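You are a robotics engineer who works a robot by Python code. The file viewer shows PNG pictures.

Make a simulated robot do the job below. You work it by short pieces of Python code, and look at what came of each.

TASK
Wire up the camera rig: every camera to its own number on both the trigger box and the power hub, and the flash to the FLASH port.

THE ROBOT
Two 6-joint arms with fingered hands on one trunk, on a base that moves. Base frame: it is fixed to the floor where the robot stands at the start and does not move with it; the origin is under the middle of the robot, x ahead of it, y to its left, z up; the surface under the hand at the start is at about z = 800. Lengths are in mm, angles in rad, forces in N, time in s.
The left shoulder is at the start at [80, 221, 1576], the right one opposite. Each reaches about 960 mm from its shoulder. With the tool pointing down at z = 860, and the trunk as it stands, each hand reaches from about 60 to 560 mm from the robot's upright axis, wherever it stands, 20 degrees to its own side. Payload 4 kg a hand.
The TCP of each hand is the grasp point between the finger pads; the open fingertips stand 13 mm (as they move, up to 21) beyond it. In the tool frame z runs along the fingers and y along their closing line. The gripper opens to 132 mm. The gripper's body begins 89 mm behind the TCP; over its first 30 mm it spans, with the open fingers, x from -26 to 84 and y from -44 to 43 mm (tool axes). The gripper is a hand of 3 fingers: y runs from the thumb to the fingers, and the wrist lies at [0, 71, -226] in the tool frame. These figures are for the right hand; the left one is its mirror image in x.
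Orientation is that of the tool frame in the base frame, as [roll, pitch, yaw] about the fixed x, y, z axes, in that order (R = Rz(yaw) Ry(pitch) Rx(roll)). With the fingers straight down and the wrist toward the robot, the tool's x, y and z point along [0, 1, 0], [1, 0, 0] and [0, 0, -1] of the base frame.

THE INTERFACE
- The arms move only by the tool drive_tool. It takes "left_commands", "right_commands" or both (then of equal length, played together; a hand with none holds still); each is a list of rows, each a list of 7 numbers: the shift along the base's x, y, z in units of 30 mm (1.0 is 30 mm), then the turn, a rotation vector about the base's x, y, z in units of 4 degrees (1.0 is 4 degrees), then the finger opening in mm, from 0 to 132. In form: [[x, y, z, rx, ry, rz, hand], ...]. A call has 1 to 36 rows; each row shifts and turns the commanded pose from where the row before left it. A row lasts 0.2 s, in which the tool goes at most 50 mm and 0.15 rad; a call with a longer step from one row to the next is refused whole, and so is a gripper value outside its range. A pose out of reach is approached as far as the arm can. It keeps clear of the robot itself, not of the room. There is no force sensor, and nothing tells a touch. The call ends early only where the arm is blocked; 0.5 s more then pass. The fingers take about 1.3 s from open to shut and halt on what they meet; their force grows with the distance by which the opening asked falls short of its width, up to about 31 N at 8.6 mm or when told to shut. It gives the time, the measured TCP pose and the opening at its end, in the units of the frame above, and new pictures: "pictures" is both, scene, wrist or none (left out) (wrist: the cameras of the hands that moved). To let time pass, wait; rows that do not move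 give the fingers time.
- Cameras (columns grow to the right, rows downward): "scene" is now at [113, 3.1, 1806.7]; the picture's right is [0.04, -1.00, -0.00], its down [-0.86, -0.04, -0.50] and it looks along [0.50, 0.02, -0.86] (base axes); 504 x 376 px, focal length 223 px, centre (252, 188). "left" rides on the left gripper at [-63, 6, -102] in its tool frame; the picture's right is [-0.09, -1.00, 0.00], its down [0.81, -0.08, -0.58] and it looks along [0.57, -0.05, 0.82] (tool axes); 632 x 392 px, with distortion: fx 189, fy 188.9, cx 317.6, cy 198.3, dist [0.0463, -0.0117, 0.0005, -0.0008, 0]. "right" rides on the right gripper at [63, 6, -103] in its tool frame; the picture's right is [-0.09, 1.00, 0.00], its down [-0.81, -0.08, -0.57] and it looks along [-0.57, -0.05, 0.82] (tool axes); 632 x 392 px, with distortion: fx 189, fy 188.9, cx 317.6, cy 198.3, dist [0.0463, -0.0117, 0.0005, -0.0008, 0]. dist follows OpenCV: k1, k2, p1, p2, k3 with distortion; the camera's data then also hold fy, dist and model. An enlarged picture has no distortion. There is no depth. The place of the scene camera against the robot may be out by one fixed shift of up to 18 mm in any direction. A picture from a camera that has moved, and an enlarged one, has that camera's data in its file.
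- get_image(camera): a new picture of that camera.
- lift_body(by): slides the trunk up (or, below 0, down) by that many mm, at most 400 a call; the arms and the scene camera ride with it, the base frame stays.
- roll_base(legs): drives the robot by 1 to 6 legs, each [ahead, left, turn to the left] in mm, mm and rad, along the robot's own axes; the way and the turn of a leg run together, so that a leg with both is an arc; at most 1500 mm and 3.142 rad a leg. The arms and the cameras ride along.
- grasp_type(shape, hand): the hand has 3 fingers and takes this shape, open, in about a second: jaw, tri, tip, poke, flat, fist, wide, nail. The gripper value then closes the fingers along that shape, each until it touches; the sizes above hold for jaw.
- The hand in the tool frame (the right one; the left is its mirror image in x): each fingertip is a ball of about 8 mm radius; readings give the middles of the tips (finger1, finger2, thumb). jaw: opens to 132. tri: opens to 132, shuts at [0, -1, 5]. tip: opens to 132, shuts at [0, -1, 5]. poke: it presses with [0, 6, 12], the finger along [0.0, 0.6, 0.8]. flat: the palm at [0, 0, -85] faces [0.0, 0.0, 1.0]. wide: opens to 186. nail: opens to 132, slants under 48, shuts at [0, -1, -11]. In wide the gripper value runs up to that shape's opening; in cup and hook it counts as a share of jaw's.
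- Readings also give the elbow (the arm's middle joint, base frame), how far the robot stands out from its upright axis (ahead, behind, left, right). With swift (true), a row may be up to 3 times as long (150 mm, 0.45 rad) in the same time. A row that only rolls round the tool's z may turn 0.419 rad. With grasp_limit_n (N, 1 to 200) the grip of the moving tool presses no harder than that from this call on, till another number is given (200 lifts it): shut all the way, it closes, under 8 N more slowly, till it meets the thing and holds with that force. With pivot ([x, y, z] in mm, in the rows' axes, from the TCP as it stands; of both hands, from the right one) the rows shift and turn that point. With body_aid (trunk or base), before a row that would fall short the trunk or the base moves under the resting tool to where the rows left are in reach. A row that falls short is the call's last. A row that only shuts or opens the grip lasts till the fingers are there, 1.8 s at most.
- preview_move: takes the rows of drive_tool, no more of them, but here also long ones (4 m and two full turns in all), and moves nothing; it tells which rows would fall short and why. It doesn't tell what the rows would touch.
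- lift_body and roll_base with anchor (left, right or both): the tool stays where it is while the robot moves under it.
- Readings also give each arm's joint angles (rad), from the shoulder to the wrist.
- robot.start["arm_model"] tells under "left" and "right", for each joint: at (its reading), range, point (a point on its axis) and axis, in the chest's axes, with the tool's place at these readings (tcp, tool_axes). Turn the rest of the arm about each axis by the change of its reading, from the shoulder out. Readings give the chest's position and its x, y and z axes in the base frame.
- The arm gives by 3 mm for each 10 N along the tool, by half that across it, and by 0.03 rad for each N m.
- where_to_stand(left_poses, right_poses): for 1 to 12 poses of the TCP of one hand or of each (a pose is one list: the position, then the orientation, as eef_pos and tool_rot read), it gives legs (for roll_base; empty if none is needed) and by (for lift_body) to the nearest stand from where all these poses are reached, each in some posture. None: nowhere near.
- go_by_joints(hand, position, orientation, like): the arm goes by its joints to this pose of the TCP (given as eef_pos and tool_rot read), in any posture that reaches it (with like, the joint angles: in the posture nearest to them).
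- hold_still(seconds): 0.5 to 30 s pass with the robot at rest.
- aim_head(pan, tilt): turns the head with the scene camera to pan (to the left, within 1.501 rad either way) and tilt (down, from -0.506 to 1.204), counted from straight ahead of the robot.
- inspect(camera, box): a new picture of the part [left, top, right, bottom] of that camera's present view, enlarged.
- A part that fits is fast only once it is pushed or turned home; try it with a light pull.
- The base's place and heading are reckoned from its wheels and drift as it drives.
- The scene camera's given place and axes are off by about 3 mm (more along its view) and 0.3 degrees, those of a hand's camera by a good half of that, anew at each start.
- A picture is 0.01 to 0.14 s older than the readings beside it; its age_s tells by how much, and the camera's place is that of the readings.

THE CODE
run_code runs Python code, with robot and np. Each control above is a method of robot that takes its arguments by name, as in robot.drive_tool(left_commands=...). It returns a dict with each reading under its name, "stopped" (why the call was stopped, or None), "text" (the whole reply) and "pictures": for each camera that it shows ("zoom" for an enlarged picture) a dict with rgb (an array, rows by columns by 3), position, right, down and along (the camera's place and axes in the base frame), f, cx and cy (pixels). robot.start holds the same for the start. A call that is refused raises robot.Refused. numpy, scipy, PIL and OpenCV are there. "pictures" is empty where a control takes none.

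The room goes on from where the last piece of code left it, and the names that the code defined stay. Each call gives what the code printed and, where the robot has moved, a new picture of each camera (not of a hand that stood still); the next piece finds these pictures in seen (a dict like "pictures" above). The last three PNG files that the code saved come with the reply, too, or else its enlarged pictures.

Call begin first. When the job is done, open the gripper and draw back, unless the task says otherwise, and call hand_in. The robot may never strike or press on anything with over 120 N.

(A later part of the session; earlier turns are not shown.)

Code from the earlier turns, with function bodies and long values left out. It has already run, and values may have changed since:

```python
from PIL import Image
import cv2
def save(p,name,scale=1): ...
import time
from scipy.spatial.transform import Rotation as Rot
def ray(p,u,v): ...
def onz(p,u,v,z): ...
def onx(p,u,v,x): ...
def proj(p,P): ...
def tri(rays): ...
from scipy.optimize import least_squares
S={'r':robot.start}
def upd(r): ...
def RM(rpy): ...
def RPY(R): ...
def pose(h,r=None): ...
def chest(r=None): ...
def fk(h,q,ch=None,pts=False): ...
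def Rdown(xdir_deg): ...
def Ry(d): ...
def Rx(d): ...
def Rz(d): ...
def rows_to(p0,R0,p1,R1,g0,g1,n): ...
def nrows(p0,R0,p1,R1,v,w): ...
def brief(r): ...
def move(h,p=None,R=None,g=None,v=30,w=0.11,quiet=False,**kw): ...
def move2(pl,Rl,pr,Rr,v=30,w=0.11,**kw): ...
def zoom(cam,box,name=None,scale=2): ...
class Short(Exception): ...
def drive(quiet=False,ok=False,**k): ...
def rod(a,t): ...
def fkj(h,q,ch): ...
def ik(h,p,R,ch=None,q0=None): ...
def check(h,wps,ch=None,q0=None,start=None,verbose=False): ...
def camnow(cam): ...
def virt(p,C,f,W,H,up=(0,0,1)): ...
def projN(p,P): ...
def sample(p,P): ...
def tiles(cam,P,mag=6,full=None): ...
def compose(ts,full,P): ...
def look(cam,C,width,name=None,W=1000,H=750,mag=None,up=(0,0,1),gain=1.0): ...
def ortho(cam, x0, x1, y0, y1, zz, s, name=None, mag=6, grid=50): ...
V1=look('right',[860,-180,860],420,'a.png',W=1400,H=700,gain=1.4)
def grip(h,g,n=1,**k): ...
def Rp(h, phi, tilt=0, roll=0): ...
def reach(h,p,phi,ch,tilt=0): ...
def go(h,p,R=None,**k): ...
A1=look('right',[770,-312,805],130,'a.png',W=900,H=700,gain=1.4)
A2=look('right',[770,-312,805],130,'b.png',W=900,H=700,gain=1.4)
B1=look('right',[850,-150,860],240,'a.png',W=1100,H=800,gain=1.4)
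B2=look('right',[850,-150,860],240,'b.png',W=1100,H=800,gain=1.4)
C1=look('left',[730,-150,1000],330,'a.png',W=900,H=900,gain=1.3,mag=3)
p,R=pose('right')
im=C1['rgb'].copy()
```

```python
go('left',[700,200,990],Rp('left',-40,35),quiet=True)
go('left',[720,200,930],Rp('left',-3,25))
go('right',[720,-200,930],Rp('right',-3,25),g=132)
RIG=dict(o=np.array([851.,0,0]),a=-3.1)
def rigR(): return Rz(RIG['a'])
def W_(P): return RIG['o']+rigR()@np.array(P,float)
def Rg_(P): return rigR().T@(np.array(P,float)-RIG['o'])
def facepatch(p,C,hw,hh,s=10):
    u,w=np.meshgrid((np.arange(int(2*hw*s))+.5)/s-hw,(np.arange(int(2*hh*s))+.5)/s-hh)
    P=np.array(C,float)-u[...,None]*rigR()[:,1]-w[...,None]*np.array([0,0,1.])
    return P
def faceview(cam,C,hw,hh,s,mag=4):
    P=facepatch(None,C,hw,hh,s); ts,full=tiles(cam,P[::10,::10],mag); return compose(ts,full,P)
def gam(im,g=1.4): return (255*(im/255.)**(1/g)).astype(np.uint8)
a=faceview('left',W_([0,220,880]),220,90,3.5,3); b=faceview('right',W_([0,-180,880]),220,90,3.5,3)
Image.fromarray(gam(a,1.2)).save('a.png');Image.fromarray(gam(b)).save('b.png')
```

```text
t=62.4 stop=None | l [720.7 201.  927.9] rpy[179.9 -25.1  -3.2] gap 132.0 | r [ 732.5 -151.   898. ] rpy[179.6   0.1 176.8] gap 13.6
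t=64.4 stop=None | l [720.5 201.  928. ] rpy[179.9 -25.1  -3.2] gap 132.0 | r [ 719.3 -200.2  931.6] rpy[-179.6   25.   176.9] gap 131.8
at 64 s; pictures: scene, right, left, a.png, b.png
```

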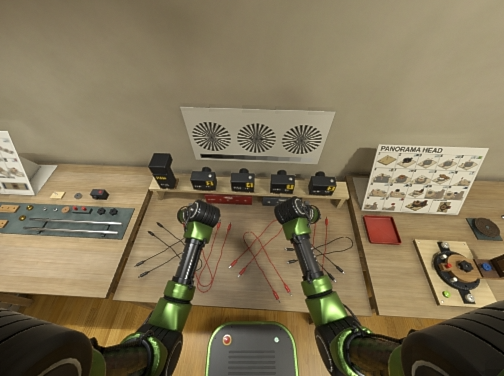

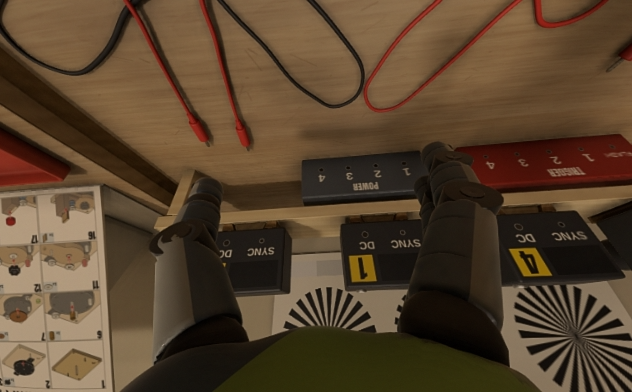

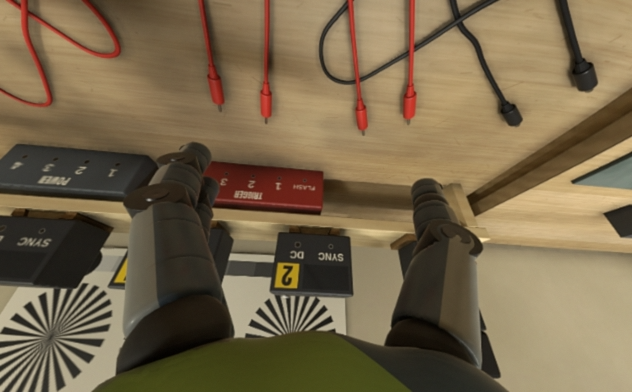

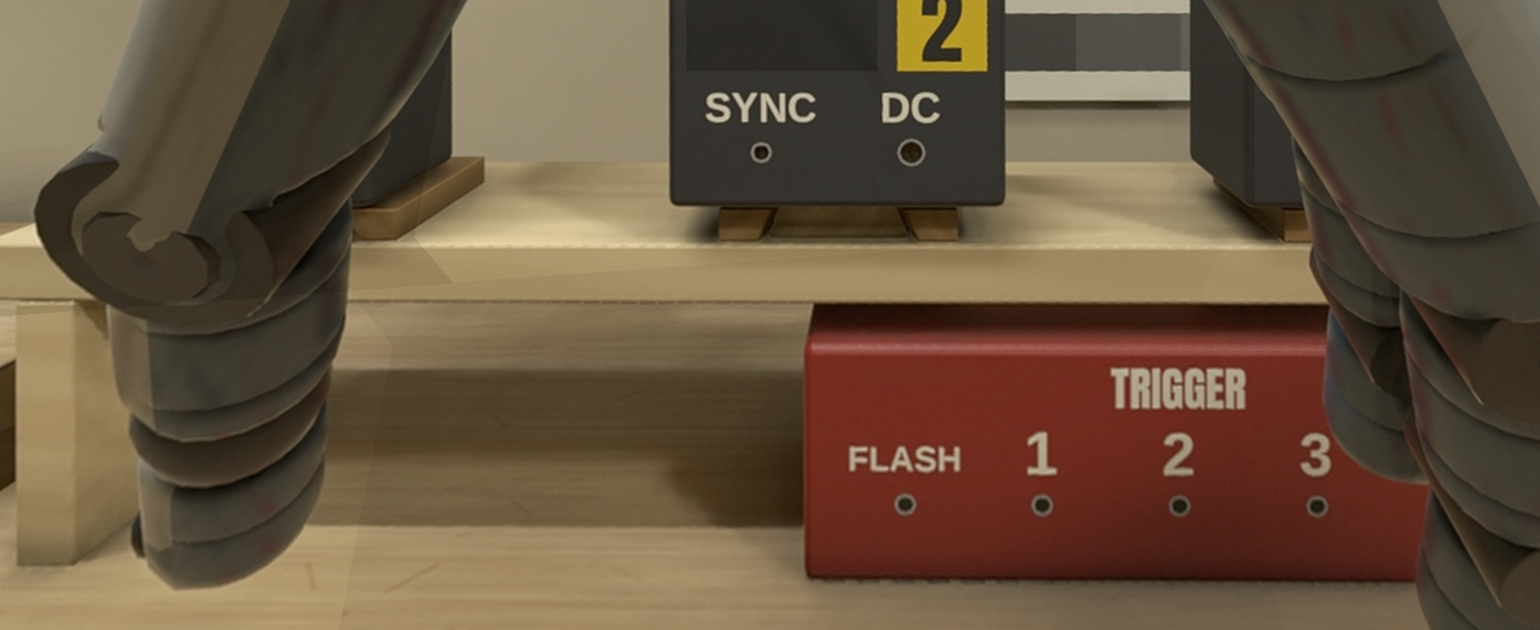

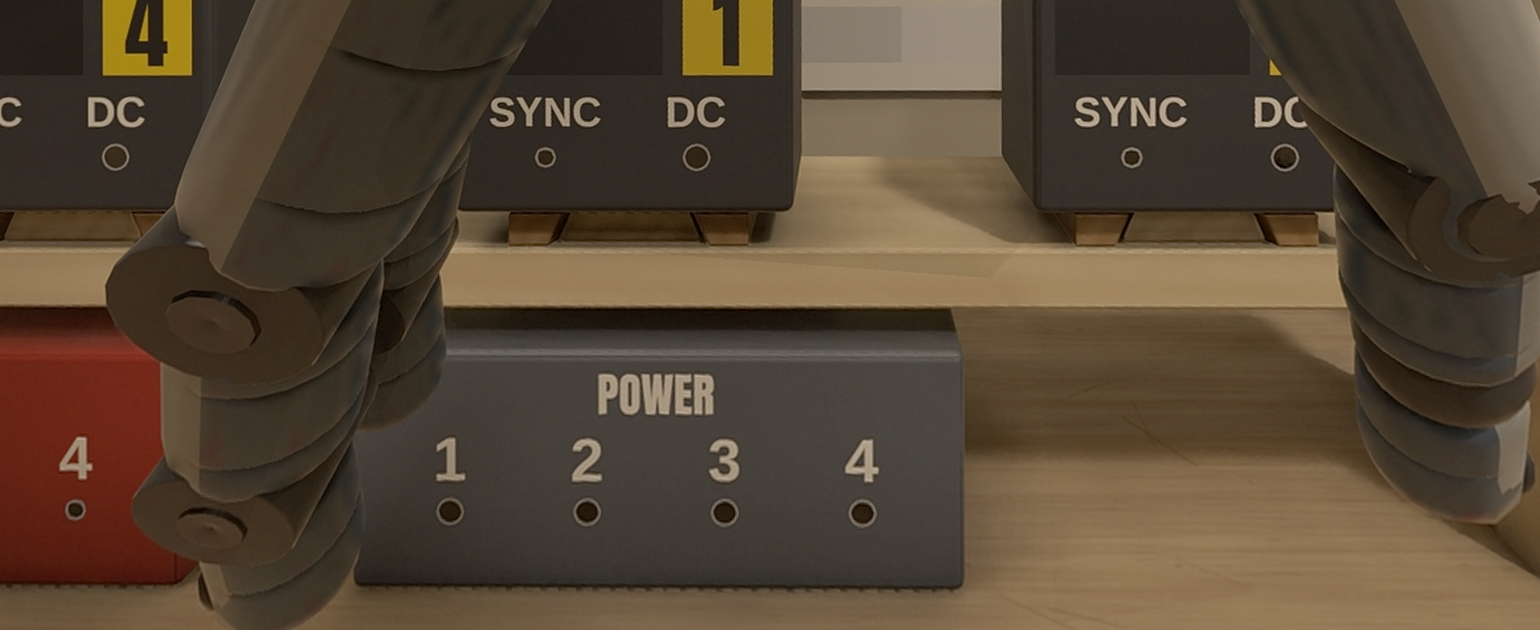

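```python
SOCK={'TF':[2,181,823],'T1':[2,141.7,823],'T2':[2,102.4,823],'T3':[2,63,823],'T4':[2,23.8,823],
 'P1':[1,-88.5,823],'P2':[1,-127.7,823],'P3':[1,-167,823],'P4':[1,-206.3,823],
 'FS':[2,372,925],'2S':[2,222.6,925],'2D':[2,179.7,925],'4S':[2,53,925],'4D':[2,10,925],'1S':[1,-115.7,925],'1D':[1,-159,925],'3S':[1,-283.5,925],'3D':[1,-327,925]}
SOCK={k:np.array(v,float) for k,v in SOCK.items()}
def isdc(k): return k[0]=='P' or k[1]=='D'
def ringtemp(dc,s=10):
    r0=3.7 if dc else 2.7; n=int((r0+1.6)*s); y,x=np.mgrid[-n:n+1,-n:n+1]/s; r=np.hypot(x,y)
    return np.exp(-((r-r0)/0.35)**2).astype(np.float32)
def findring(ts,full,k,C=None,rng=6,s=10):
    C=W_(SOCK[k]) if C is None else C; hw=rng+6
    P=facepatch(None,C,hw,hw,s); best=None
    for t in ts:
        u,v=projN(t,P); H,W=t['rgb'].shape[:2]; m=min(u.min(),v.min(),W-u.max(),H-v.max())
        if best is None or m>best[0]: best=(m,t)
    if best is None: return None
    im,ok=sample(best[1],P); g=im[...,1:].astype(np.float32).mean(-1)
    g=g-cv2.GaussianBlur(g,(0,0),0.8*s); T=ringtemp(isdc(k),s); T=T-cv2.GaussianBlur(T,(0,0),0.8*s)
    c=cv2.matchTemplate(g,T,cv2.TM_CCOEFF_NORMED); _,sc,_,(x,y)=cv2.minMaxLoc(c)
    if not(0<x<c.shape[1]-1 and 0<y<c.shape[0]-1): return None
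    dx=.5*(c[y,x-1]-c[y,x+1])/(c[y,x-1]-2*c[y,x]+c[y,x+1]); dy=.5*(c[y-1,x]-c[y+1,x])/(c[y-1,x]-2*c[y,x]+c[y+1,x])
    n=T.shape[0]//2; u=(x+dx+n+.5)/s-hw; w=(y+dy+n+.5)/s-hw
    Q=C-u*rigR()[:,1]-w*np.array([0,0,1.]); t=best[1]
    d=Q-t['position']; d/=np.linalg.norm(d); dc=np.array([d@t['right'],d@t['down'],d@t['along']])
    return dict(k=k,sc=sc,Q=Q,dc=dc,off=(-u,-w),im=im)
def camR(p): 
    M=np.c_[p['right'],p['down'],p['along']]; U,_,Vt=np.linalg.svd(M); return U@Vt
OBS=[]
def survey(h,keys=None,mag=4,store=True,rng=6):
    full=camnow(h); ks=[]
    for k in keys or SOCK:
        u,v=proj(full,W_(SOCK[k])); d=np.linalg.norm(W_(SOCK[k])-full['position'])
        if 40<u<592 and 20<v<325 and d<330 and (W_(SOCK[k])-full['position'])@full['along']>0: ks.append(k)
    pts=np.array([W_(SOCK[k]+[0,a,b]) for k in ks for a in(-8,8) for b in(-8,8)])
    ts,_=tiles(h,pts,mag,full); res=[]
    for k in ks:
        f=findring(ts,full,k,rng=rng)
        if f and f['sc']>0.55: f.pop('im'); res.append(f)
    o=dict(h=h,pos=np.array(full['position']),R=camR(full),res=res,base=tuple(S['r']['robot x, y, heading']))
    if store: OBS.append(o)
    print(h,o['pos'],[(f['k'],round(f['sc'],2),np.round(f['off'],1).tolist()) for f in res])
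    return o
t=time.time()
survey('left');survey('right')
PL=[([750,140,850],-3,15),([740,300,930],-3,25),([730,330,960],10,30),([740,110,950],-15,20),([740,230,850],-25,25),([760,170,900],-3,5)]
PR=[([740,-150,850],-3,15),([730,-300,930],-3,25),([730,-330,860],15,30),([740,-90,950],15,20),([730,-200,850],-25,25),([750,-150,900],-3,5)]
for a,b in zip(PL,PR):
    cl=check('left',[(a[0],Rp('left',*a[1:]))]);cr=check('right',[(b[0],Rp('right',*b[1:]))]); print(cl['marg'],cl['err'],cr['marg'],cr['err'])
print(time.time()-t)
```

```text
left [619.8 201.  994.9] [('TF', 0.83, [0.30000001192092896, 1.399999976158142]), ('T1', 0.84, [0.10000000149011612, 1.2000000476837158]), ('T2', 0.83, [-0.20000000298023224, 1.0]), ('T3', 0.85, [-0.5, 0.8999999761581421]), ('2S', 0.84, [0.20000000298023224, 0.800000011920929]), ('2D', 0.78, [-0.20000000298023224, 0.800000011920929])]
right [ 620.3 -186.9  998.1] [('P1', 0.76, [0.4000000059604645, 0.10000000149011612]), ('P2', 0.76, [0.20000000298023224, -0.10000000149011612]), ('P3', 0.78, [0.0, -0.30000001192092896]), ('P4', 0.81, [-0.20000000298023224, -0.5]), ('4D', 0.75, [-1.2000000476837158, -0.6000000238418579]), ('1S', 0.84, [0.20000000298023224, -0.30000001192092896]), ('1D', 0.78, [0.10000000149011612, -0.30000001192092896]), ('3S', 0.88, [-0.30000001192092896, -0.4000000059604645]), ('3D', 0.85, [-0.800000011920929, -0.4000000059604645])]
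0.469 0.0 0.389 0.0
0.544 0.0 0.442 0.0
0.51 0.0 0.538 0.0
0.417 0.0 0.389 0.0
0.634 0.0 0.287 0.0
0.305 0.0 0.213 0.0
9.443228006362915
at 64 s; pictures: 156_zoom.png, 157_zoom.png, 158_zoom.png
```

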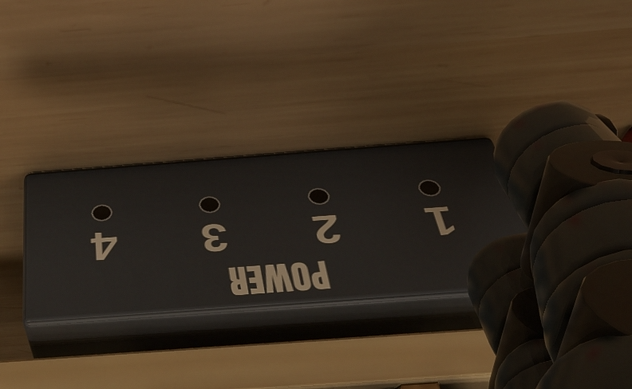

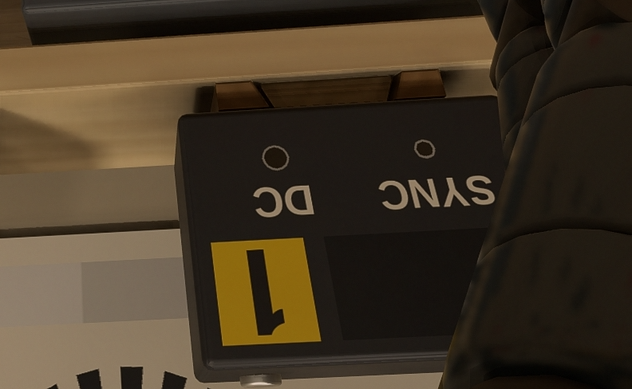

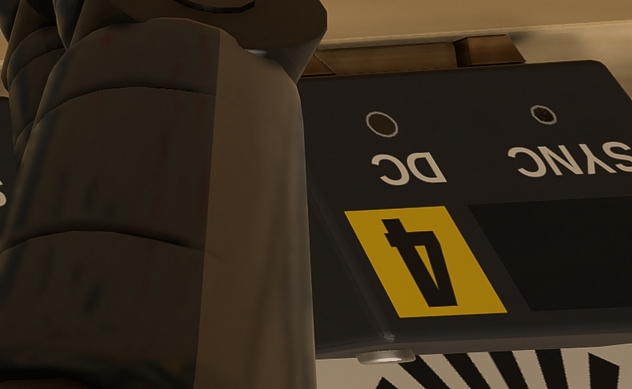

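```python
def blank(): Image.new('RGB',(8,8)).save('z.png')
def survey(h,keys=None,mag=4,store=True,rng=6,quiet=False):
    full=camnow(h); ks=[]
    for k in keys or SOCK:
        u,v=proj(full,W_(SOCK[k])); d=np.linalg.norm(W_(SOCK[k])-full['position'])
        if 40<u<592 and 20<v<325 and d<330 and (W_(SOCK[k])-full['position'])@full['along']>0: ks.append(k)
    pts=np.array([W_(SOCK[k]+[0,a,b]) for k in ks for a in(-8,8) for b in(-8,8)])
    ts,_=tiles(h,pts,mag,full); res=[]
    for k in ks:
        f=findring(ts,full,k,rng=rng)
        if f and f['sc']>0.6: f.pop('im'); res.append(f)
    o=dict(h=h,pos=np.array(full['position']),R=camR(full),res=res,base=tuple(S['r']['robot x, y, heading']))
    if store: OBS.append(o)
    if not quiet: print(h,' '.join('%s(%.2f %.1f %.1f)'%(f['k'],f['sc'],*f['off']) for f in res))
    return o
PL=[([750,140,850],-3,15),([740,110,950],-15,20),([740,230,850],-25,25),([740,300,930],-3,25),([730,370,960],0,30),([760,200,900],-3,5)]
PR=[([730,-300,930],-3,25),([730,-330,860],15,30),([730,-200,850],-25,25),([740,-90,950],15,20),([740,-60,860],-3,20),([750,-150,900],-3,5)]
for a,b in zip(PL,PR):
    cl=check('left',[(a[0],Rp('left',*a[1:]))]);cr=check('right',[(b[0],Rp('right',*b[1:]))])
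    assert min(cl['marg'],cr['marg'])>0.03 and max(cl['err'],cr['err'])<1
    move2(a[0],Rp('left',*a[1:]),b[0],Rp('right',*b[1:]),quiet=True); upd(robot.hold_still(seconds=0.5))
    survey('left');survey('right')
blank()
```

```text
left TF(0.84 0.1 0.3) T1(0.85 -0.1 0.1) T2(0.87 -0.5 -0.0) T3(0.86 -0.9 -0.1) P1(0.84 1.2 -0.1)
right P4(0.78 -3.3 -0.8) 1S(0.83 -3.1 -0.5) 3S(0.87 -3.1 -0.7) 3D(0.84 -3.5 -0.8)
left TF(0.83 -1.2 1.5) T1(0.84 -1.2 1.2) T2(0.84 -1.4 0.8) T3(0.84 -1.7 0.6) T4(0.84 -2.3 0.3) 2D(0.79 -1.5 0.9) 4S(0.89 0.6 0.6) 4D(0.86 -0.2 0.5)
right P3(0.79 0.3 -2.3) P4(0.79 0.1 -2.3) 3S(0.87 0.1 -1.7) 3D(0.84 -0.2 -1.6)
left TF(0.87 0.6 -1.1) T1(0.87 -0.1 -1.2) T2(0.88 -0.8 -1.3) T3(0.88 -1.6 -1.4) 2S(0.84 0.9 -1.0) 2D(0.81 0.1 -0.9)
right P3(0.77 -2.3 -2.3) P4(0.80 -2.8 -2.4) 3S(0.88 -3.3 -1.6) 3D(0.87 -4.0 -1.5)
left TF(0.84 2.8 2.5) T1(0.82 2.5 2.3) FS(0.82 -1.4 1.8) 2S(0.85 2.8 1.8) 2D(0.80 2.3 1.9)
right T4(0.85 -2.2 -1.2) P1(0.80 1.3 -0.8) P2(0.80 0.9 -1.0) P3(0.80 0.6 -1.2) P4(0.80 0.1 -1.4) 4S(0.84 0.3 -1.3) 4D(0.80 0.1 -1.3) 1S(0.86 1.0 -1.1) 1D(0.81 0.7 -1.1) 3S(0.87 -0.4 -1.3)
left FS(0.84 0.3 1.2)
right T1(0.62 -3.2 -1.0) T4(0.82 -2.5 -1.1) P1(0.74 1.3 -0.7) P2(0.75 1.0 -0.8) P3(0.78 0.5 -0.9) 1S(0.82 1.2 -1.1)
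left TF(0.86 1.7 -0.4) T1(0.86 1.3 -0.7) T2(0.86 0.7 -0.8) FS(0.83 -1.9 -0.4) 2S(0.86 2.0 -0.4) 2D(0.82 1.3 -0.4) 4D(0.87 1.1 -0.4)
right T3(0.69 -2.9 -2.5) P1(0.79 0.5 -2.5) P2(0.81 0.0 -2.8) P3(0.83 -0.5 -3.1) P4(0.85 -1.2 -3.4) 4D(0.78 -0.3 -2.7) 1S(0.84 0.3 -2.4) 1D(0.82 -0.2 -2.4) 3D(0.91 -3.5 -2.6)
at 80 s; pictures: scene, right, left, z.png
```

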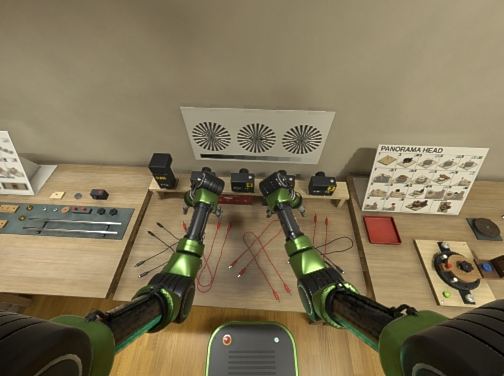

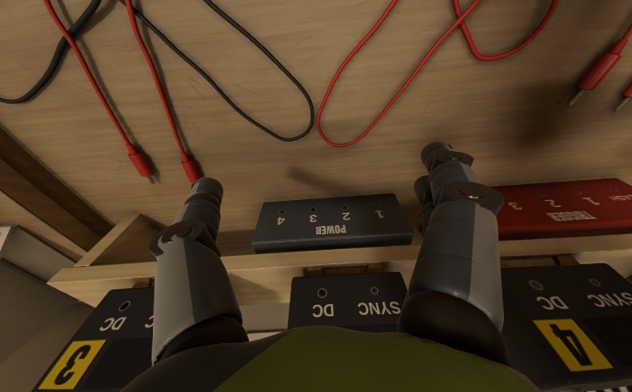

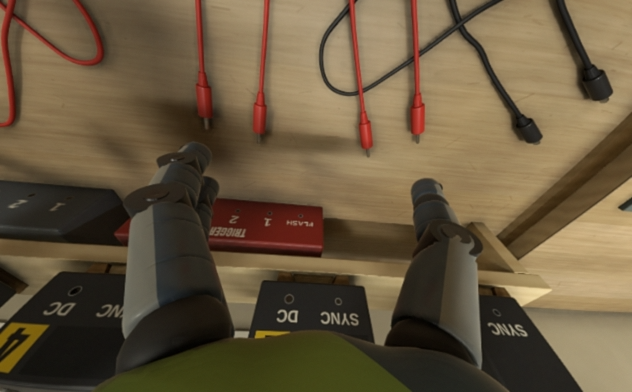

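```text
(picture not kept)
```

```python
keys=list(SOCK); nk=len(keys)
def unpack(x):
    P=x[:3*nk].reshape(-1,3); he={'left':x[3*nk:3*nk+6],'right':x[3*nk+6:3*nk+12]}; pv=x[3*nk+12:3*nk+12+6*len(OBS)].reshape(-1,6); return P,he,pv,x[-5:]
def resid(x,sp=0.7,sr=0.003,detail=False):
    P,he,pv,g=unpack(x); r=[];d=[]
    for o,v in zip(OBS,pv):
        e=he[o['h']]; R=Rot.from_rotvec(v[3:]).as_matrix()@o['R']@Rot.from_rotvec(e[3:]).as_matrix(); c=o['pos']+o['R']@e[:3]+v[:3]
        for f in o['res']:
            q=R.T@(W_(P[keys.index(f['k'])])-c); n=np.linalg.norm(q); er=(q/n-f['dc'])*n; r+=list(er/0.06); d.append((f['k'],round(np.linalg.norm(er),2)))
        r+=list(v[:3]/sp)+list(v[3:]/sr)
    for h in he: r+=list(he[h][:3]/1.8)+list(he[h][3:]/0.003)
    for k,p in zip(keys,P):
        low=k[0] in 'TP'
        r+=[(p[0]-(g[0] if low else g[1])-g[2]*p[1]/100)/(0.3 if k!='FS' else 5),(p[2]-(g[3] if low else g[4]))/(0.2 if k!='FS' else 5)]
    return d if detail else np.array(r)
x0=np.r_[np.array([SOCK[k] for k in keys]).ravel(),np.zeros(12+6*len(OBS)),0,0,0,823,925]
s=least_squares(resid,x0,loss='soft_l1',x_scale='jac',max_nfev=30)
P,he,pv,g=unpack(s.x)
for k,p in zip(keys,P): print(k,p)
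print(g); print({h:(he[h][:3],np.degrees(he[h][3:])) for h in he})
print(np.c_[pv[:,:3],np.degrees(pv[:,3:])])
d=resid(s.x,detail=True); print(np.median([a[1] for a in d]),sorted(d,key=lambda a:-a[1])[:6])
```

```text
TF [  2.59 181.33 822.83]
T1 [  2.28 141.55 822.84]
T2 [  1.88 101.85 822.94]
T3 [  2.06  61.88 822.79]
T4 [  1.95  21.56 822.71]
P1 [  1.08 -87.53 822.97]
P2 [   0.99 -127.11  822.88]
P3 [   0.79 -166.79  822.85]
P4 [   0.61 -206.44  822.82]
FS [  4.42 370.94 924.71]
2S [  3.06 223.32 924.99]
2D [  2.78 179.51 925.09]
4S [  2.63  53.75 924.64]
4D [  1.9    9.84 924.84]
1S [   1.   -115.04  924.91]
1D [   0.78 -158.66  924.93]
3S [   0.1  -283.68  925.07]
3D [  -0.19 -327.4   925.12]
[  1.63   1.76   0.56 822.86 924.95]
{'left': (array([-0.1 , -0.01, -0.42]), array([-0.,  0.,  0.])), 'right': (array([-0.05,  0.1 , -0.64]), array([-0.01,  0.02,  0.  ]))}
[[-0.66  0.15 -0.16 -0.01  0.07  0.02]
 [-0.26 -0.01 -0.    0.02 -0.    0.01]
 [ 0.06  0.05 -0.13 -0.03  0.02  0.02]
 [ 0.09  2.59  0.1   0.01 -0.03  0.1 ]
 [-0.82  0.34 -0.    0.08  0.02  0.08]
 [ 0.23  0.02  0.65  0.08 -0.18 -0.  ]
 [ 0.63 -0.2   0.29 -0.02 -0.12  0.01]
 [ 0.47  1.63  0.66  0.05 -0.22  0.14]
 [-1.37 -0.51 -0.55 -0.04  0.12 -0.09]
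 [ 0.02 -0.3   0.46  0.01 -0.05 -0.01]
 [-0.19 -0.53 -0.28 -0.22  0.07 -0.12]
 [-0.7  -0.37  0.57  0.06 -0.06  0.04]
 [ 0.15 -1.28  0.23  0.07 -0.06 -0.05]
 [ 0.48 -0.04  0.92  0.06 -0.17  0.14]]
0.06 [('T1', np.float64(1.33)), ('T3', np.float64(0.86)), ('T4', np.float64(0.5)), ('4D', np.float64(0.34)), ('4D', np.float64(0.31)), ('3D', np.float64(0.25))]
at 80 s; pictures: none, as the robot has not moved
```

```python
for o in OBS: o['res']=[f for f in o['res'] if f['sc']>0.72]
s=least_squares(resid,x0,method='lm')
P,he,pv,g=unpack(s.x)
for k,p in zip(keys,P): print(k,p)
print(g); print({h:(he[h][:3],np.degrees(he[h][3:])) for h in he})
print(np.c_[pv[:,:3],np.degrees(pv[:,3:])])
d=resid(s.x,detail=True); print(np.median([a[1] for a in d]),sorted(d,key=lambda a:-a[1])[:6])
```

```text
TF [  2.95 182.42 822.53]
T1 [  2.52 142.45 822.53]
T2 [  2.17 102.47 822.52]
T3 [  1.91  62.47 822.53]
T4 [  1.5   22.51 822.57]
P1 [  0.53 -87.38 822.53]
P2 [   0.15 -127.36  822.55]
P3 [  -0.2  -167.34  822.53]
P4 [  -0.58 -207.32  822.53]
FS [  4.59 372.19 925.53]
2S [  3.35 224.38 925.48]
2D [  3.   180.42 925.49]
4S [  1.84  54.49 925.51]
4D [  1.39  10.53 925.51]
1S [   0.28 -115.36  925.47]
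1D [  -0.12 -159.33  925.52]
3S [  -1.24 -285.27  925.51]
3D [  -1.68 -329.22  925.52]
[  1.29   1.33   0.9  822.54 925.5 ]
{'left': (array([ 0.31,  0.22, -1.81]), array([0.08, 0.07, 0.09])), 'right': (array([-0.31,  0.33, -3.57]), array([0.03, 0.07, 0.11]))}
[[-0.79  0.54  0.14  0.    0.04  0.03]
 [-0.65 -0.74 -0.64 -0.01 -0.05 -0.05]
 [ 0.36  0.31 -0.44 -0.    0.05  0.01]
 [ 0.28  0.9  -0.4   0.    0.05  0.1 ]
 [-0.46  0.21  0.04  0.03  0.03  0.11]
 [ 0.   -0.62  0.36 -0.01 -0.04 -0.12]
 [ 0.51  0.14  0.33 -0.02 -0.06  0.07]
 [ 0.03  0.58  0.17  0.04 -0.06  0.06]
 [-0.51 -0.21 -0.53  0.05  0.06 -0.06]
 [ 0.06  0.27  0.41  0.01  0.   -0.08]
 [ 0.06 -0.35  0.13 -0.03 -0.04 -0.09]
 [-0.35 -0.08 -0.17  0.07  0.04  0.01]
 [ 0.8  -0.67  0.21  0.06  0.01 -0.08]
 [ 0.67 -0.28  0.4   0.06  0.05  0.06]]
0.01 [('P2', np.float64(0.03)), ('P3', np.float64(0.03)), ('P4', np.float64(0.03)), ('3S', np.float64(0.03)), ('2S', np.float64(0.02)), ('2D', np.float64(0.02))]
at 80 s; pictures: none, as the robot has not moved
```

```python
HE={h:he[h].copy() for h in he}
RIG['o']=W_([1.31,0,0]); RIG['a']=-3.1-np.degrees(0.009)
for i,k in enumerate(['TF','T1','T2','T3','T4']): SOCK[k]=np.array([0,182.5-40*i,822.5])
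for i,k in enumerate(['P1','P2','P3','P4']): SOCK[k]=np.array([0,-87.5-40*i,822.5])
for c,l in {'2':202.5,'4':32.5,'1':-137.5,'3':-307.5}.items(): SOCK[c+'S']=np.array([0,l+22,925.5]); SOCK[c+'D']=np.array([0,l-22,925.5])
SOCK['FS']=np.array([0,372.5,925.5])
print(RIG)
def fixcam(cam,p):
    p=dict(p)
    if cam in HE:
        R=camR(p); p['position']=np.array(p['position'])+R@HE[cam][:3]; R=R@Rot.from_rotvec(HE[cam][3:]).as_matrix()
        p['right'],p['down'],p['along']=R.T
    return p
def camnow(cam): return fixcam(cam,robot.get_image(camera=cam)['pictures'][cam])
def zoom(cam,box,name=None,scale=2):
    p=fixcam(cam,robot.inspect(camera=cam,box=[int(round(b)) for b in box])['pictures']['zoom'])
    if name: save(p,name,scale)
    return p
go('left',[700,300,880],Rp('left',10,0))
go('left',[800,400,870],Rp('left',55,0)) if False else None
go('right',[680,-170,900],Rp('right',20,0))
go('right',[620,-150,860],Rp('right',70,-10))
O1=ortho('right',560,655,-200,-125,805.75,10,'a.png',grid=10)
O2=ortho('left',710,800,235,325,805.75,10,'b.png',grid=10)
print(O1['cam'],O2['cam'])
```

```text
{'o': array([852.31,  -0.07,   0.  ]), 'a': np.float64(-3.615662015617741)}
t=81.1 stop=None | l [698.3 301.  880.3] rpy[-180.    -0.2    9.7] gap 132.0 | r [ 750.2 -149.3  898.5] rpy[179.7   5.2 177.2] gap 131.8
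t=82.4 stop=None | l [698.4 300.7 880.5] rpy[-179.9   -0.2    9.7] gap 132.0 | r [ 680.1 -171.1  899.5] rpy[ 179.9    0.  -160.1] gap 131.8
t=84.7 stop=None | l [698.6 300.7 880.4] rpy[-179.9   -0.2    9.7] gap 132.0 | r [ 620.5 -151.   860.5] rpy[ 180.    -9.9 -110.1] gap 131.8
[ 598.11 -190.71  974.67] [635.18 284.78 985.1 ]
at 85 s; pictures: scene, right, left, a.png, b.png
```

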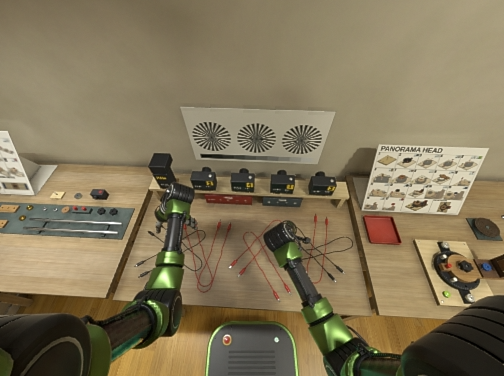

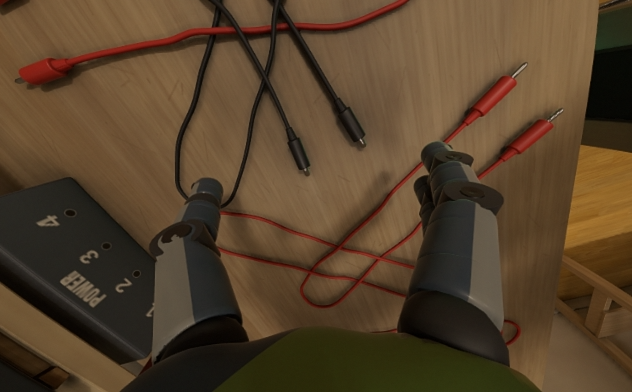

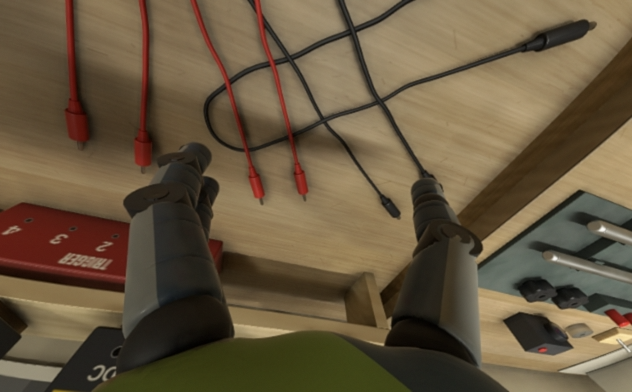

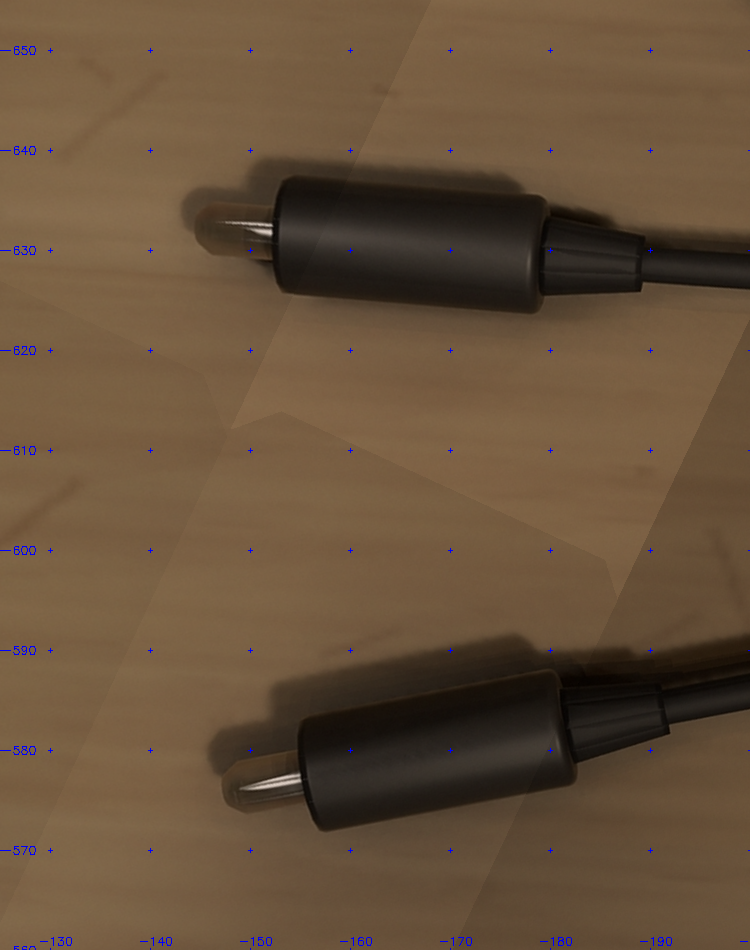

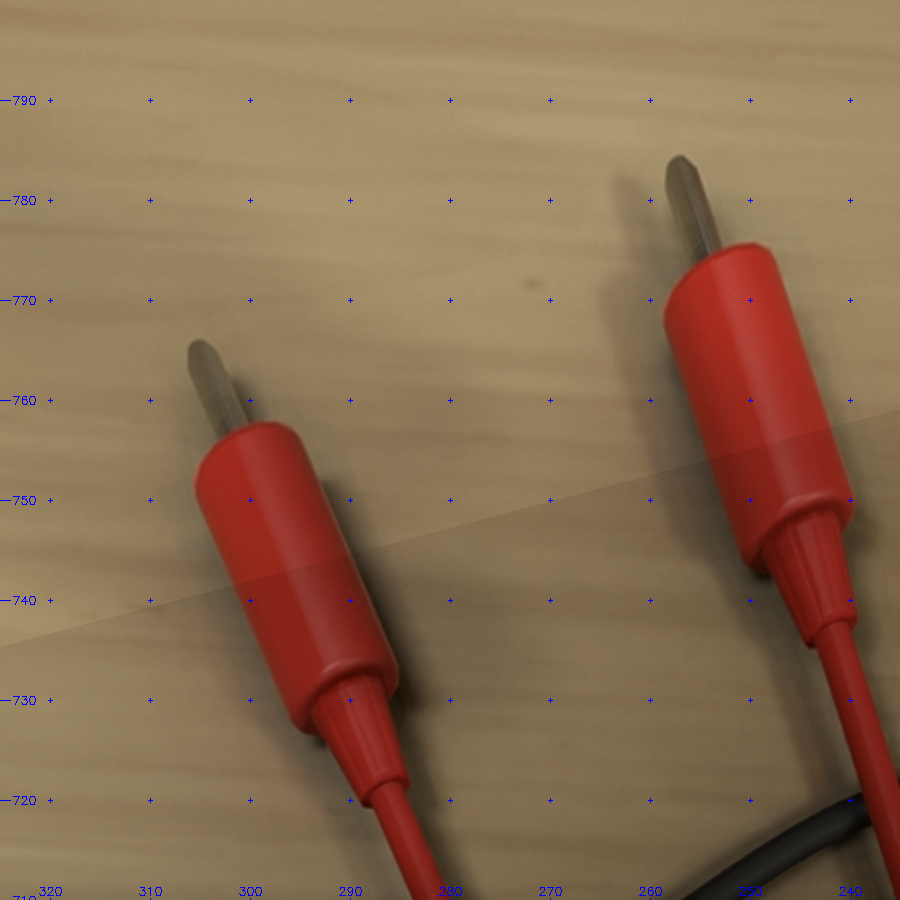

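```python
from scipy.ndimage import map_coordinates, gaussian_filter1d
DIM={'red':dict(R=5.8,L=26.5,f=1.0,rp=1.75,Lp=12.0,rt=0.7,lt=1.8,r1=3.9,r2=2.75,Ls=10.0),
     'black':dict(R=5.8,L=26.5,f=1.0,rp=2.75,Lp=9.0,rt=1.4,lt=1.5,r1=3.9,r2=2.75,Ls=10.0)}
def profile(D):
    out=[] # s,r,ns,nr,part
    R,L,f=D['R'],D['L'],D['f']
    for s_ in np.arange(-L+f+.3,-f,1.0): out.append((s_,R,0,1,0))
    for a in np.radians(np.r_[np.arange(4,90,2.0)]):
        out.append((-f+f*np.sin(a),R-f+f*np.cos(a),np.sin(a),np.cos(a),1))
        out.append((-L+f-f*np.sin(a),R-f+f*np.cos(a),-np.sin(a),np.cos(a),2))
    for s_ in np.arange(0.5,D['Lp']-D['lt'],1.0): out.append((s_,D['rp'],0,1,3))
    for a in np.radians(np.arange(40,88,3.0)): out.append((D['Lp'],D['rt'],np.sin(a),np.cos(a),4))
    k=(D['r1']-D['r2'])/D['Ls']; n=np.hypot(k,1)
    for t in np.arange(0.5,D['Ls'],1.0): out.append((-L-t,D['r1']-k*t,-k/n,1/n,5))
    for a in np.radians(np.arange(15,88,4.0)): out.append((-L-D['Ls'],D['r2'],-np.sin(a),np.cos(a),6))
    return np.array(out)
def contour(D,p0,ax,C):
    pr=profile(D); v=C-p0; sC=v@ax; e1=v-sC*ax; rho=np.linalg.norm(e1); e1/=rho; e2=np.cross(ax,e1)
    s_,r,ns,nr,part=pr.T; c=(nr*r+ns*(s_-sC))/(nr*rho); k=abs(c)<1; P=[];N=[];T=[]
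    for sg in(1,-1):
        rad=c[k,None]*e1+sg*np.sqrt(1-c[k,None]**2)*e2
        P.append(p0+s_[k,None]*ax+r[k,None]*rad); N.append(ns[k,None]*ax+nr[k,None]*rad); T.append(part[k])
    P=np.vstack(P);N=np.vstack(N);T=np.concatenate(T).astype(int)
    # drop points that overlap another part of the plug or the cord, as seen from C
    d=P-C; d/=np.linalg.norm(d,axis=1)[:,None]; t=np.arange(-25,25,0.25)
    Q=P[:,None]+0.25*N[:,None]+t[None,:,None]*d[:,None]-p0; qs=Q@ax; qr=np.linalg.norm(Q-qs[...,None]*ax,axis=-1)
    L=D['L']; rr=np.where(qs>D['Lp'],-1,np.where(qs>0,D['rp'],np.where(qs>-0.5,D['R']-1,np.where(qs>-L+.5,D['R'],np.where(qs>-L,D['R']-1,np.where(qs>-L-D['Ls'],D['r1']+(qs+L)*(D['r1']-D['r2'])/D['Ls'],2.2))))))
    own=np.where(T[:,None]<=2,(qs<=0)&(qs>=-L),np.where(T[:,None]<=4,qs>0,(qs<-L)&(qs>=-L-D['Ls'])))
    keep=~((qr<rr)&~own).any(1)
    return P[keep],N[keep],T[keep]
def axv(yaw,pit): return np.array([np.cos(yaw)*np.cos(pit),np.sin(yaw)*np.cos(pit),np.sin(pit)])
def edges(p,col,P,N,T,rng,mask=None):
    C=np.array(p['position']); d=P-C; d/=np.linalg.norm(d,axis=1)[:,None]; Tn=np.cross(d,N)
    t=np.arange(-rng-.4,rng+.41,0.04); Q=P[:,None,None]+t[None,:,None,None]*N[:,None,None]+np.array([-.3,0,.3])[None,None,:,None]*Tn[:,None,None]
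    u,v=projN(p,Q); im=p['rgb'].astype(np.float32); H,W=im.shape[:2]
    pf=np.stack([map_coordinates(im[...,c],[v-.5,u-.5],order=1,mode='nearest').mean(-1) for c in range(3)],-1)
    g=gaussian_filter1d(pf,2.5,axis=1,order=1)/0.04
    if col=='red': sb=-(g[...,0]-g[...,1])
    else: sb=g.mean(-1)/(np.minimum(pf.mean(-1),200)+30)**0.0
    sc=np.where(((T==3)|(T==4))[:,None],np.linalg.norm(g,axis=-1)/1.7,sb)
    sc=sc*(abs(t)<=rng)*np.exp(-.5*(t/(1.2*rng))**2)
    i=np.clip(sc.argmax(1),1,len(t)-2); a=np.arange(len(P)); y0,y1,y2=sc[a,i-1],sc[a,i],sc[a,i+1]
    off=t[i]+0.04*np.clip(.5*(y0-y2)/np.minimum(y0-2*y1+y2,-1e-6),-1,1)
    w=np.clip((y1-12)/40,0,1)*((u.min((1,2))>1)&(u.max((1,2))<W-1)&(v.min((1,2))>1)&(v.max((1,2))<H-1))*(abs(off)<rng-0.05)
    w=w*np.array([1,.6,.5,.5,.3,.6,.4])[T]
    if mask is not None: w=w*mask(P,C)
    return off,w
def fitplug(views,col,p0,yaw,pit=0.0,prior=None,rngs=(2.5,1.5,.8,.5,.4),mask=None):
    """p0: centre of the shoulder. prior(x) -> extra residuals"""
    D=DIM[col]; x=np.r_[p0,yaw,pit].astype(float)
    for rng in rngs:
        ax=axv(x[3],x[4]); data=[]
        for p in views:
            P,N,T=contour(D,x[:3],ax,np.array(p['position'])); off,w=edges(p,col,P,N,T,rng,mask); data.append((P,N,T,off,w))
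        P,N,T,off,w=[np.concatenate(a) for a in zip(*data)]; s_=(P-x[:3])@ax
        da=(axv(x[3]+1e-4,x[4])-ax)/1e-4; db=(axv(x[3],x[4]+1e-4)-ax)/1e-4; q=P-x[:3]
        J=np.c_[N,(np.cross(np.cross(ax,da),q)*N).sum(1),(np.cross(np.cross(ax,db),q)*N).sum(1)]
        dx=np.zeros(5); sig=max(0.07,rng*0.2)
        for it in range(8):
            r=off-J@dx; ww=w/(1+(r/sig)**2)/0.12**2; A=J.T@(J*ww[:,None]); b=J.T@(ww*off)
            r0=prior(x); Jp=np.array([(prior(x+1e-4*np.eye(5)[i])-r0)/1e-4 for i in range(5)]).T
            A+=Jp.T@Jp+np.diag([.01,.01,.01,4,4]); b-=Jp.T@r0; dx=np.linalg.solve(A,b)
        x=x+dx
    r=off-J@dx; inl=(w>0.1)&(abs(r)<0.2)
    return dict(x=x,p=x[:3],ax=axv(x[3],x[4]),yaw=np.degrees(x[3]),pit=np.degrees(x[4]),col=col,n=int(inl.sum()),N=len(P),sd=np.sqrt(np.diag(np.linalg.inv(A))),
      parts={int(k):(int((inl&(T==k)).sum()),round(float(np.median(r[(w>0.1)&(T==k)])),2)) for k in range(7) if ((w>0.1)&(T==k)).any()},pts=P+off[:,None]*N,w=w,inl=inl)
def zoomat(cam,C,mag=6,full=None):
    full=full or camnow(cam); H,W=full['rgb'].shape[:2]; u,v=proj(full,C); tw,th=W/mag,H/mag
    l=np.clip(u-tw/2,0,W-tw);t=np.clip(v-th/2,0,H-th); return zoom(cam,[l,t,l+tw,t+th])
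def plugview(cam,p0,ax,width=75,W=750):
    return look(cam,p0-10*ax,width,W=W,H=W,mag=6,up=ax)
def overlay(v,F,name=None,g=1.4,extra=()):
    im=gam(v['rgb'],g).copy(); P,N,T=contour(DIM[F['col']],F['p'],F['ax'],np.array(v['position'])); u,w=projN(v,P)
    for a,b in zip(u,w): cv2.circle(im,(int(a),int(b)),1,(0,255,255),-1)
    for Q in extra:
        a,b=proj(v,Q); cv2.drawMarker(im,(int(a),int(b)),(0,255,0),cv2.MARKER_CROSS,14,1)
    if name: Image.fromarray(im).save(name)
    return im
def show(F): print(F['col'],'shoulder',F['p'],'yaw %.1f pit %.1f n %d/%d'%(F['yaw'],F['pit'],F['n'],F['N']),'sd',F['sd'][:3],F['parts'])
ontable=lambda x: np.array([(x[2]-805.8)/0.1,x[4]/0.003])
ims=[]; TV=[]
for cam,col,p0,yw in [('right','black',[631.5,-153,805.8],85),('right','black',[577.5,-156,805.8],102),('left','red',[772,253,805.8],17),('left','red',[754.5,300.5,805.8],22)]:
    p0=np.array(p0,float); v=plugview(cam,p0,axv(np.radians(yw),0),70,600); F=fitplug([v],col,p0,np.radians(yw),prior=ontable); show(F); ims.append(overlay(v,F)); TV.append((v,F))
Image.fromarray(np.vstack([np.hstack(ims[:2]),np.hstack(ims[2:])])).save('a.png')
```

```text
black shoulder [ 631.59 -153.07  805.68] yaw 85.2 pit 0.0 n 236/296 sd [0.03 0.03 0.09] {0: (50, -0.0), 1: (55, -0.18), 2: (76, -0.02), 3: (10, -0.1), 4: (0, 0.29), 5: (16, 0.01), 6: (29, -0.16)}
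black shoulder [ 577.43 -156.05  805.72] yaw 101.0 pit 0.1 n 156/298 sd [0.03 0.04 0.1 ] {0: (50, -0.02), 1: (72, -0.01), 2: (16, -0.26), 3: (6, -0.05), 5: (10, -0.07), 6: (2, -0.24)}
red shoulder [771.29 253.32 805.81] yaw 18.3 pit -0.1 n 204/224 sd [0.07 0.03 0.09] {0: (50, 0.03), 1: (54, 0.01), 2: (54, 0.0), 3: (13, -0.04), 5: (18, -0.06), 6: (15, -0.17)}
red shoulder [753.94 300.5  805.75] yaw 23.0 pit -0.1 n 188/220 sd [0.07 0.03 0.09] {0: (50, 0.04), 1: (52, -0.07), 2: (54, -0.03), 3: (14, -0.02), 4: (0, 0.32), 5: (18, -0.12), 6: (0, -0.29)}
at 85 s; pictures: a.png
```

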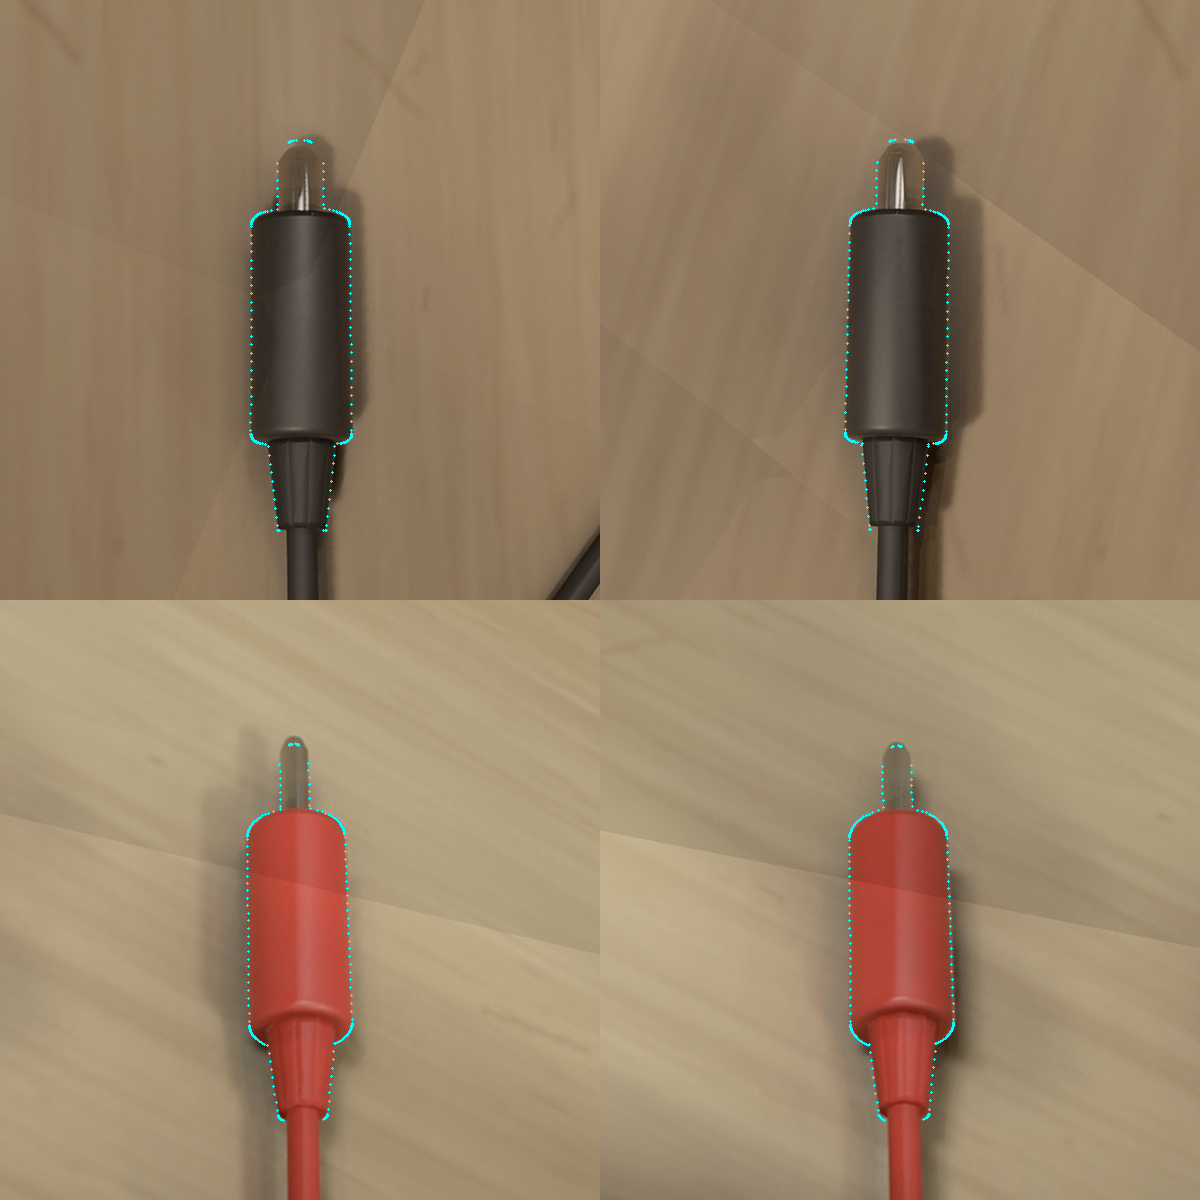

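```python
for c in DIM: DIM[c].update(L=26.3,Ls=9.6,r1=3.85,r2=2.65)
DIM['red']['Lp']=13.0
for v,F in TV: show(fitplug([v],F['col'],F['p'],F['x'][3],prior=ontable))
SGN={'left':1,'right':-1}   # plug points along SGN*tool x
def goacc(h,p,R,tol=0.6,n=2,**k):
    r=go(h,p,R,quiet=True,**k)
    for i in range(n):
        a,A=pose(h)
        if np.linalg.norm(a-p)<tol and np.linalg.norm(Rot.from_matrix(A@R.T).as_rotvec())<0.005: break
        r=move(h,p,R,quiet=True)
    return r
def grasp_pose(h,F,back=22.0,tilt=2.0,pre=5.0,roll=1.5,dz=0.0):
    # fingers lie on the left of the right hand, on the right of the left hand
    sg=1 if h=='right' else -1
    R=Rp(h,F['yaw']+sg*pre,tilt,sg*roll); mid=F['p']-back*axv(F['x'][3],0); 
    tips=np.array([[12,14,5],[-12,14,5],[0,-14,4.]])@R.T
    p=mid-R@np.array([0,0,4.6]); p[2]=808.0-tips[:,2].min()+dz
    return p,R
def fit1(h,col,p0,yaw,pit=0,prior=ontable,mask=None,name=None,rngs=(2.5,1.5,.8,.5,.4),W=600,extra=()):
    p0=np.array(p0,float); ax=axv(np.radians(yaw),np.radians(pit)); z_=zoomat(h,p0-11*ax,5.5)
    F=fitplug([z_],col,p0,np.radians(yaw),np.radians(pit),prior=prior,mask=mask,rngs=rngs); show(F); F['zoom']=z_
    C=F['p']-11*F['ax']; v=virt(z_,C,W*np.linalg.norm(C-z_['position'])/60,W,W,up=F['ax']); F['im']=overlay(v,F,name,extra=extra); return F
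def fmask(h,r=None):
    p,R=pose(h,r); tips=np.array((r or S['r'])[h+'_fingertips']); 
    segs=[(p+R@t,p+R@(t+[0,np.sign(t[1])*22,-(10 if i<2 else 20)])) for i,t in enumerate(tips)]
    def m(P,C):
        d=P-C; dist=np.linalg.norm(d,axis=1); d=d/dist[:,None]; ok=np.ones(len(P))
        for a,b in segs:
            for t in (0,.25,.5,1):
                q=a+(b-a)*t-C; ok[np.linalg.norm(np.cross(d,q),axis=1)<9.0]=0
        return ok
    return m
F=TV[2][1]
go('right',[640,-250,950],Rp('right',0,15),quiet=True)
p,R=grasp_pose('left',F); print(p)
goacc('left',p+[0,0,30],R,g=30); print(brief(S['r']))
F=fit1('left','red',F['p'],F['yaw'],mask=fmask('left'),name='a.png')
```

```text
black shoulder [ 631.53 -153.33  805.75] yaw 85.2 pit 0.0 n 257/294 sd [0.03 0.03 0.09] {0: (48, -0.0), 1: (72, -0.02), 2: (75, -0.06), 3: (9, -0.12), 5: (16, 0.07), 6: (37, 0.09)}
black shoulder [ 577.44 -156.02  805.7 ] yaw 100.8 pit 0.1 n 214/296 sd [0.02 0.03 0.09] {0: (48, -0.02), 1: (72, -0.02), 2: (53, -0.11), 3: (10, -0.05), 5: (13, -0.04), 6: (18, 0.02)}
red shoulder [771.11 253.33 805.91] yaw 18.5 pit 0.2 n 225/226 sd [0.07 0.03 0.09] {0: (48, 0.04), 1: (54, 0.04), 2: (56, 0.02), 3: (15, -0.03), 4: (12, 0.12), 5: (18, 0.02), 6: (22, 0.05)}
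red shoulder [753.78 300.45 805.78] yaw 23.0 pit -0.1 n 209/218 sd [0.07 0.02 0.09] {0: (48, 0.05), 1: (52, -0.02), 2: (54, -0.01), 3: (16, -0.03), 4: (1, -0.23), 5: (18, -0.04), 6: (20, -0.03)}
[750.22 246.48 813.05]
t=90.5 stop=None | l [750.4 246.7 844.2] rpy[178.8  -2.1  13.5] gap 28.9 | r [ 639.8 -248.2  951.9] rpy[-179.9   14.7 -179.9] gap 131.8
red shoulder [771.56 252.57 805.99] yaw 18.4 pit 0.1 n 219/222 sd [0.06 0.03 0.09] {0: (48, 0.08), 1: (52, 0.06), 2: (56, 0.03), 3: (13, -0.06), 4: (10, 0.14), 5: (18, 0.06), 6: (22, 0.09)}
at 91 s; pictures: scene, right, left, a.png
```

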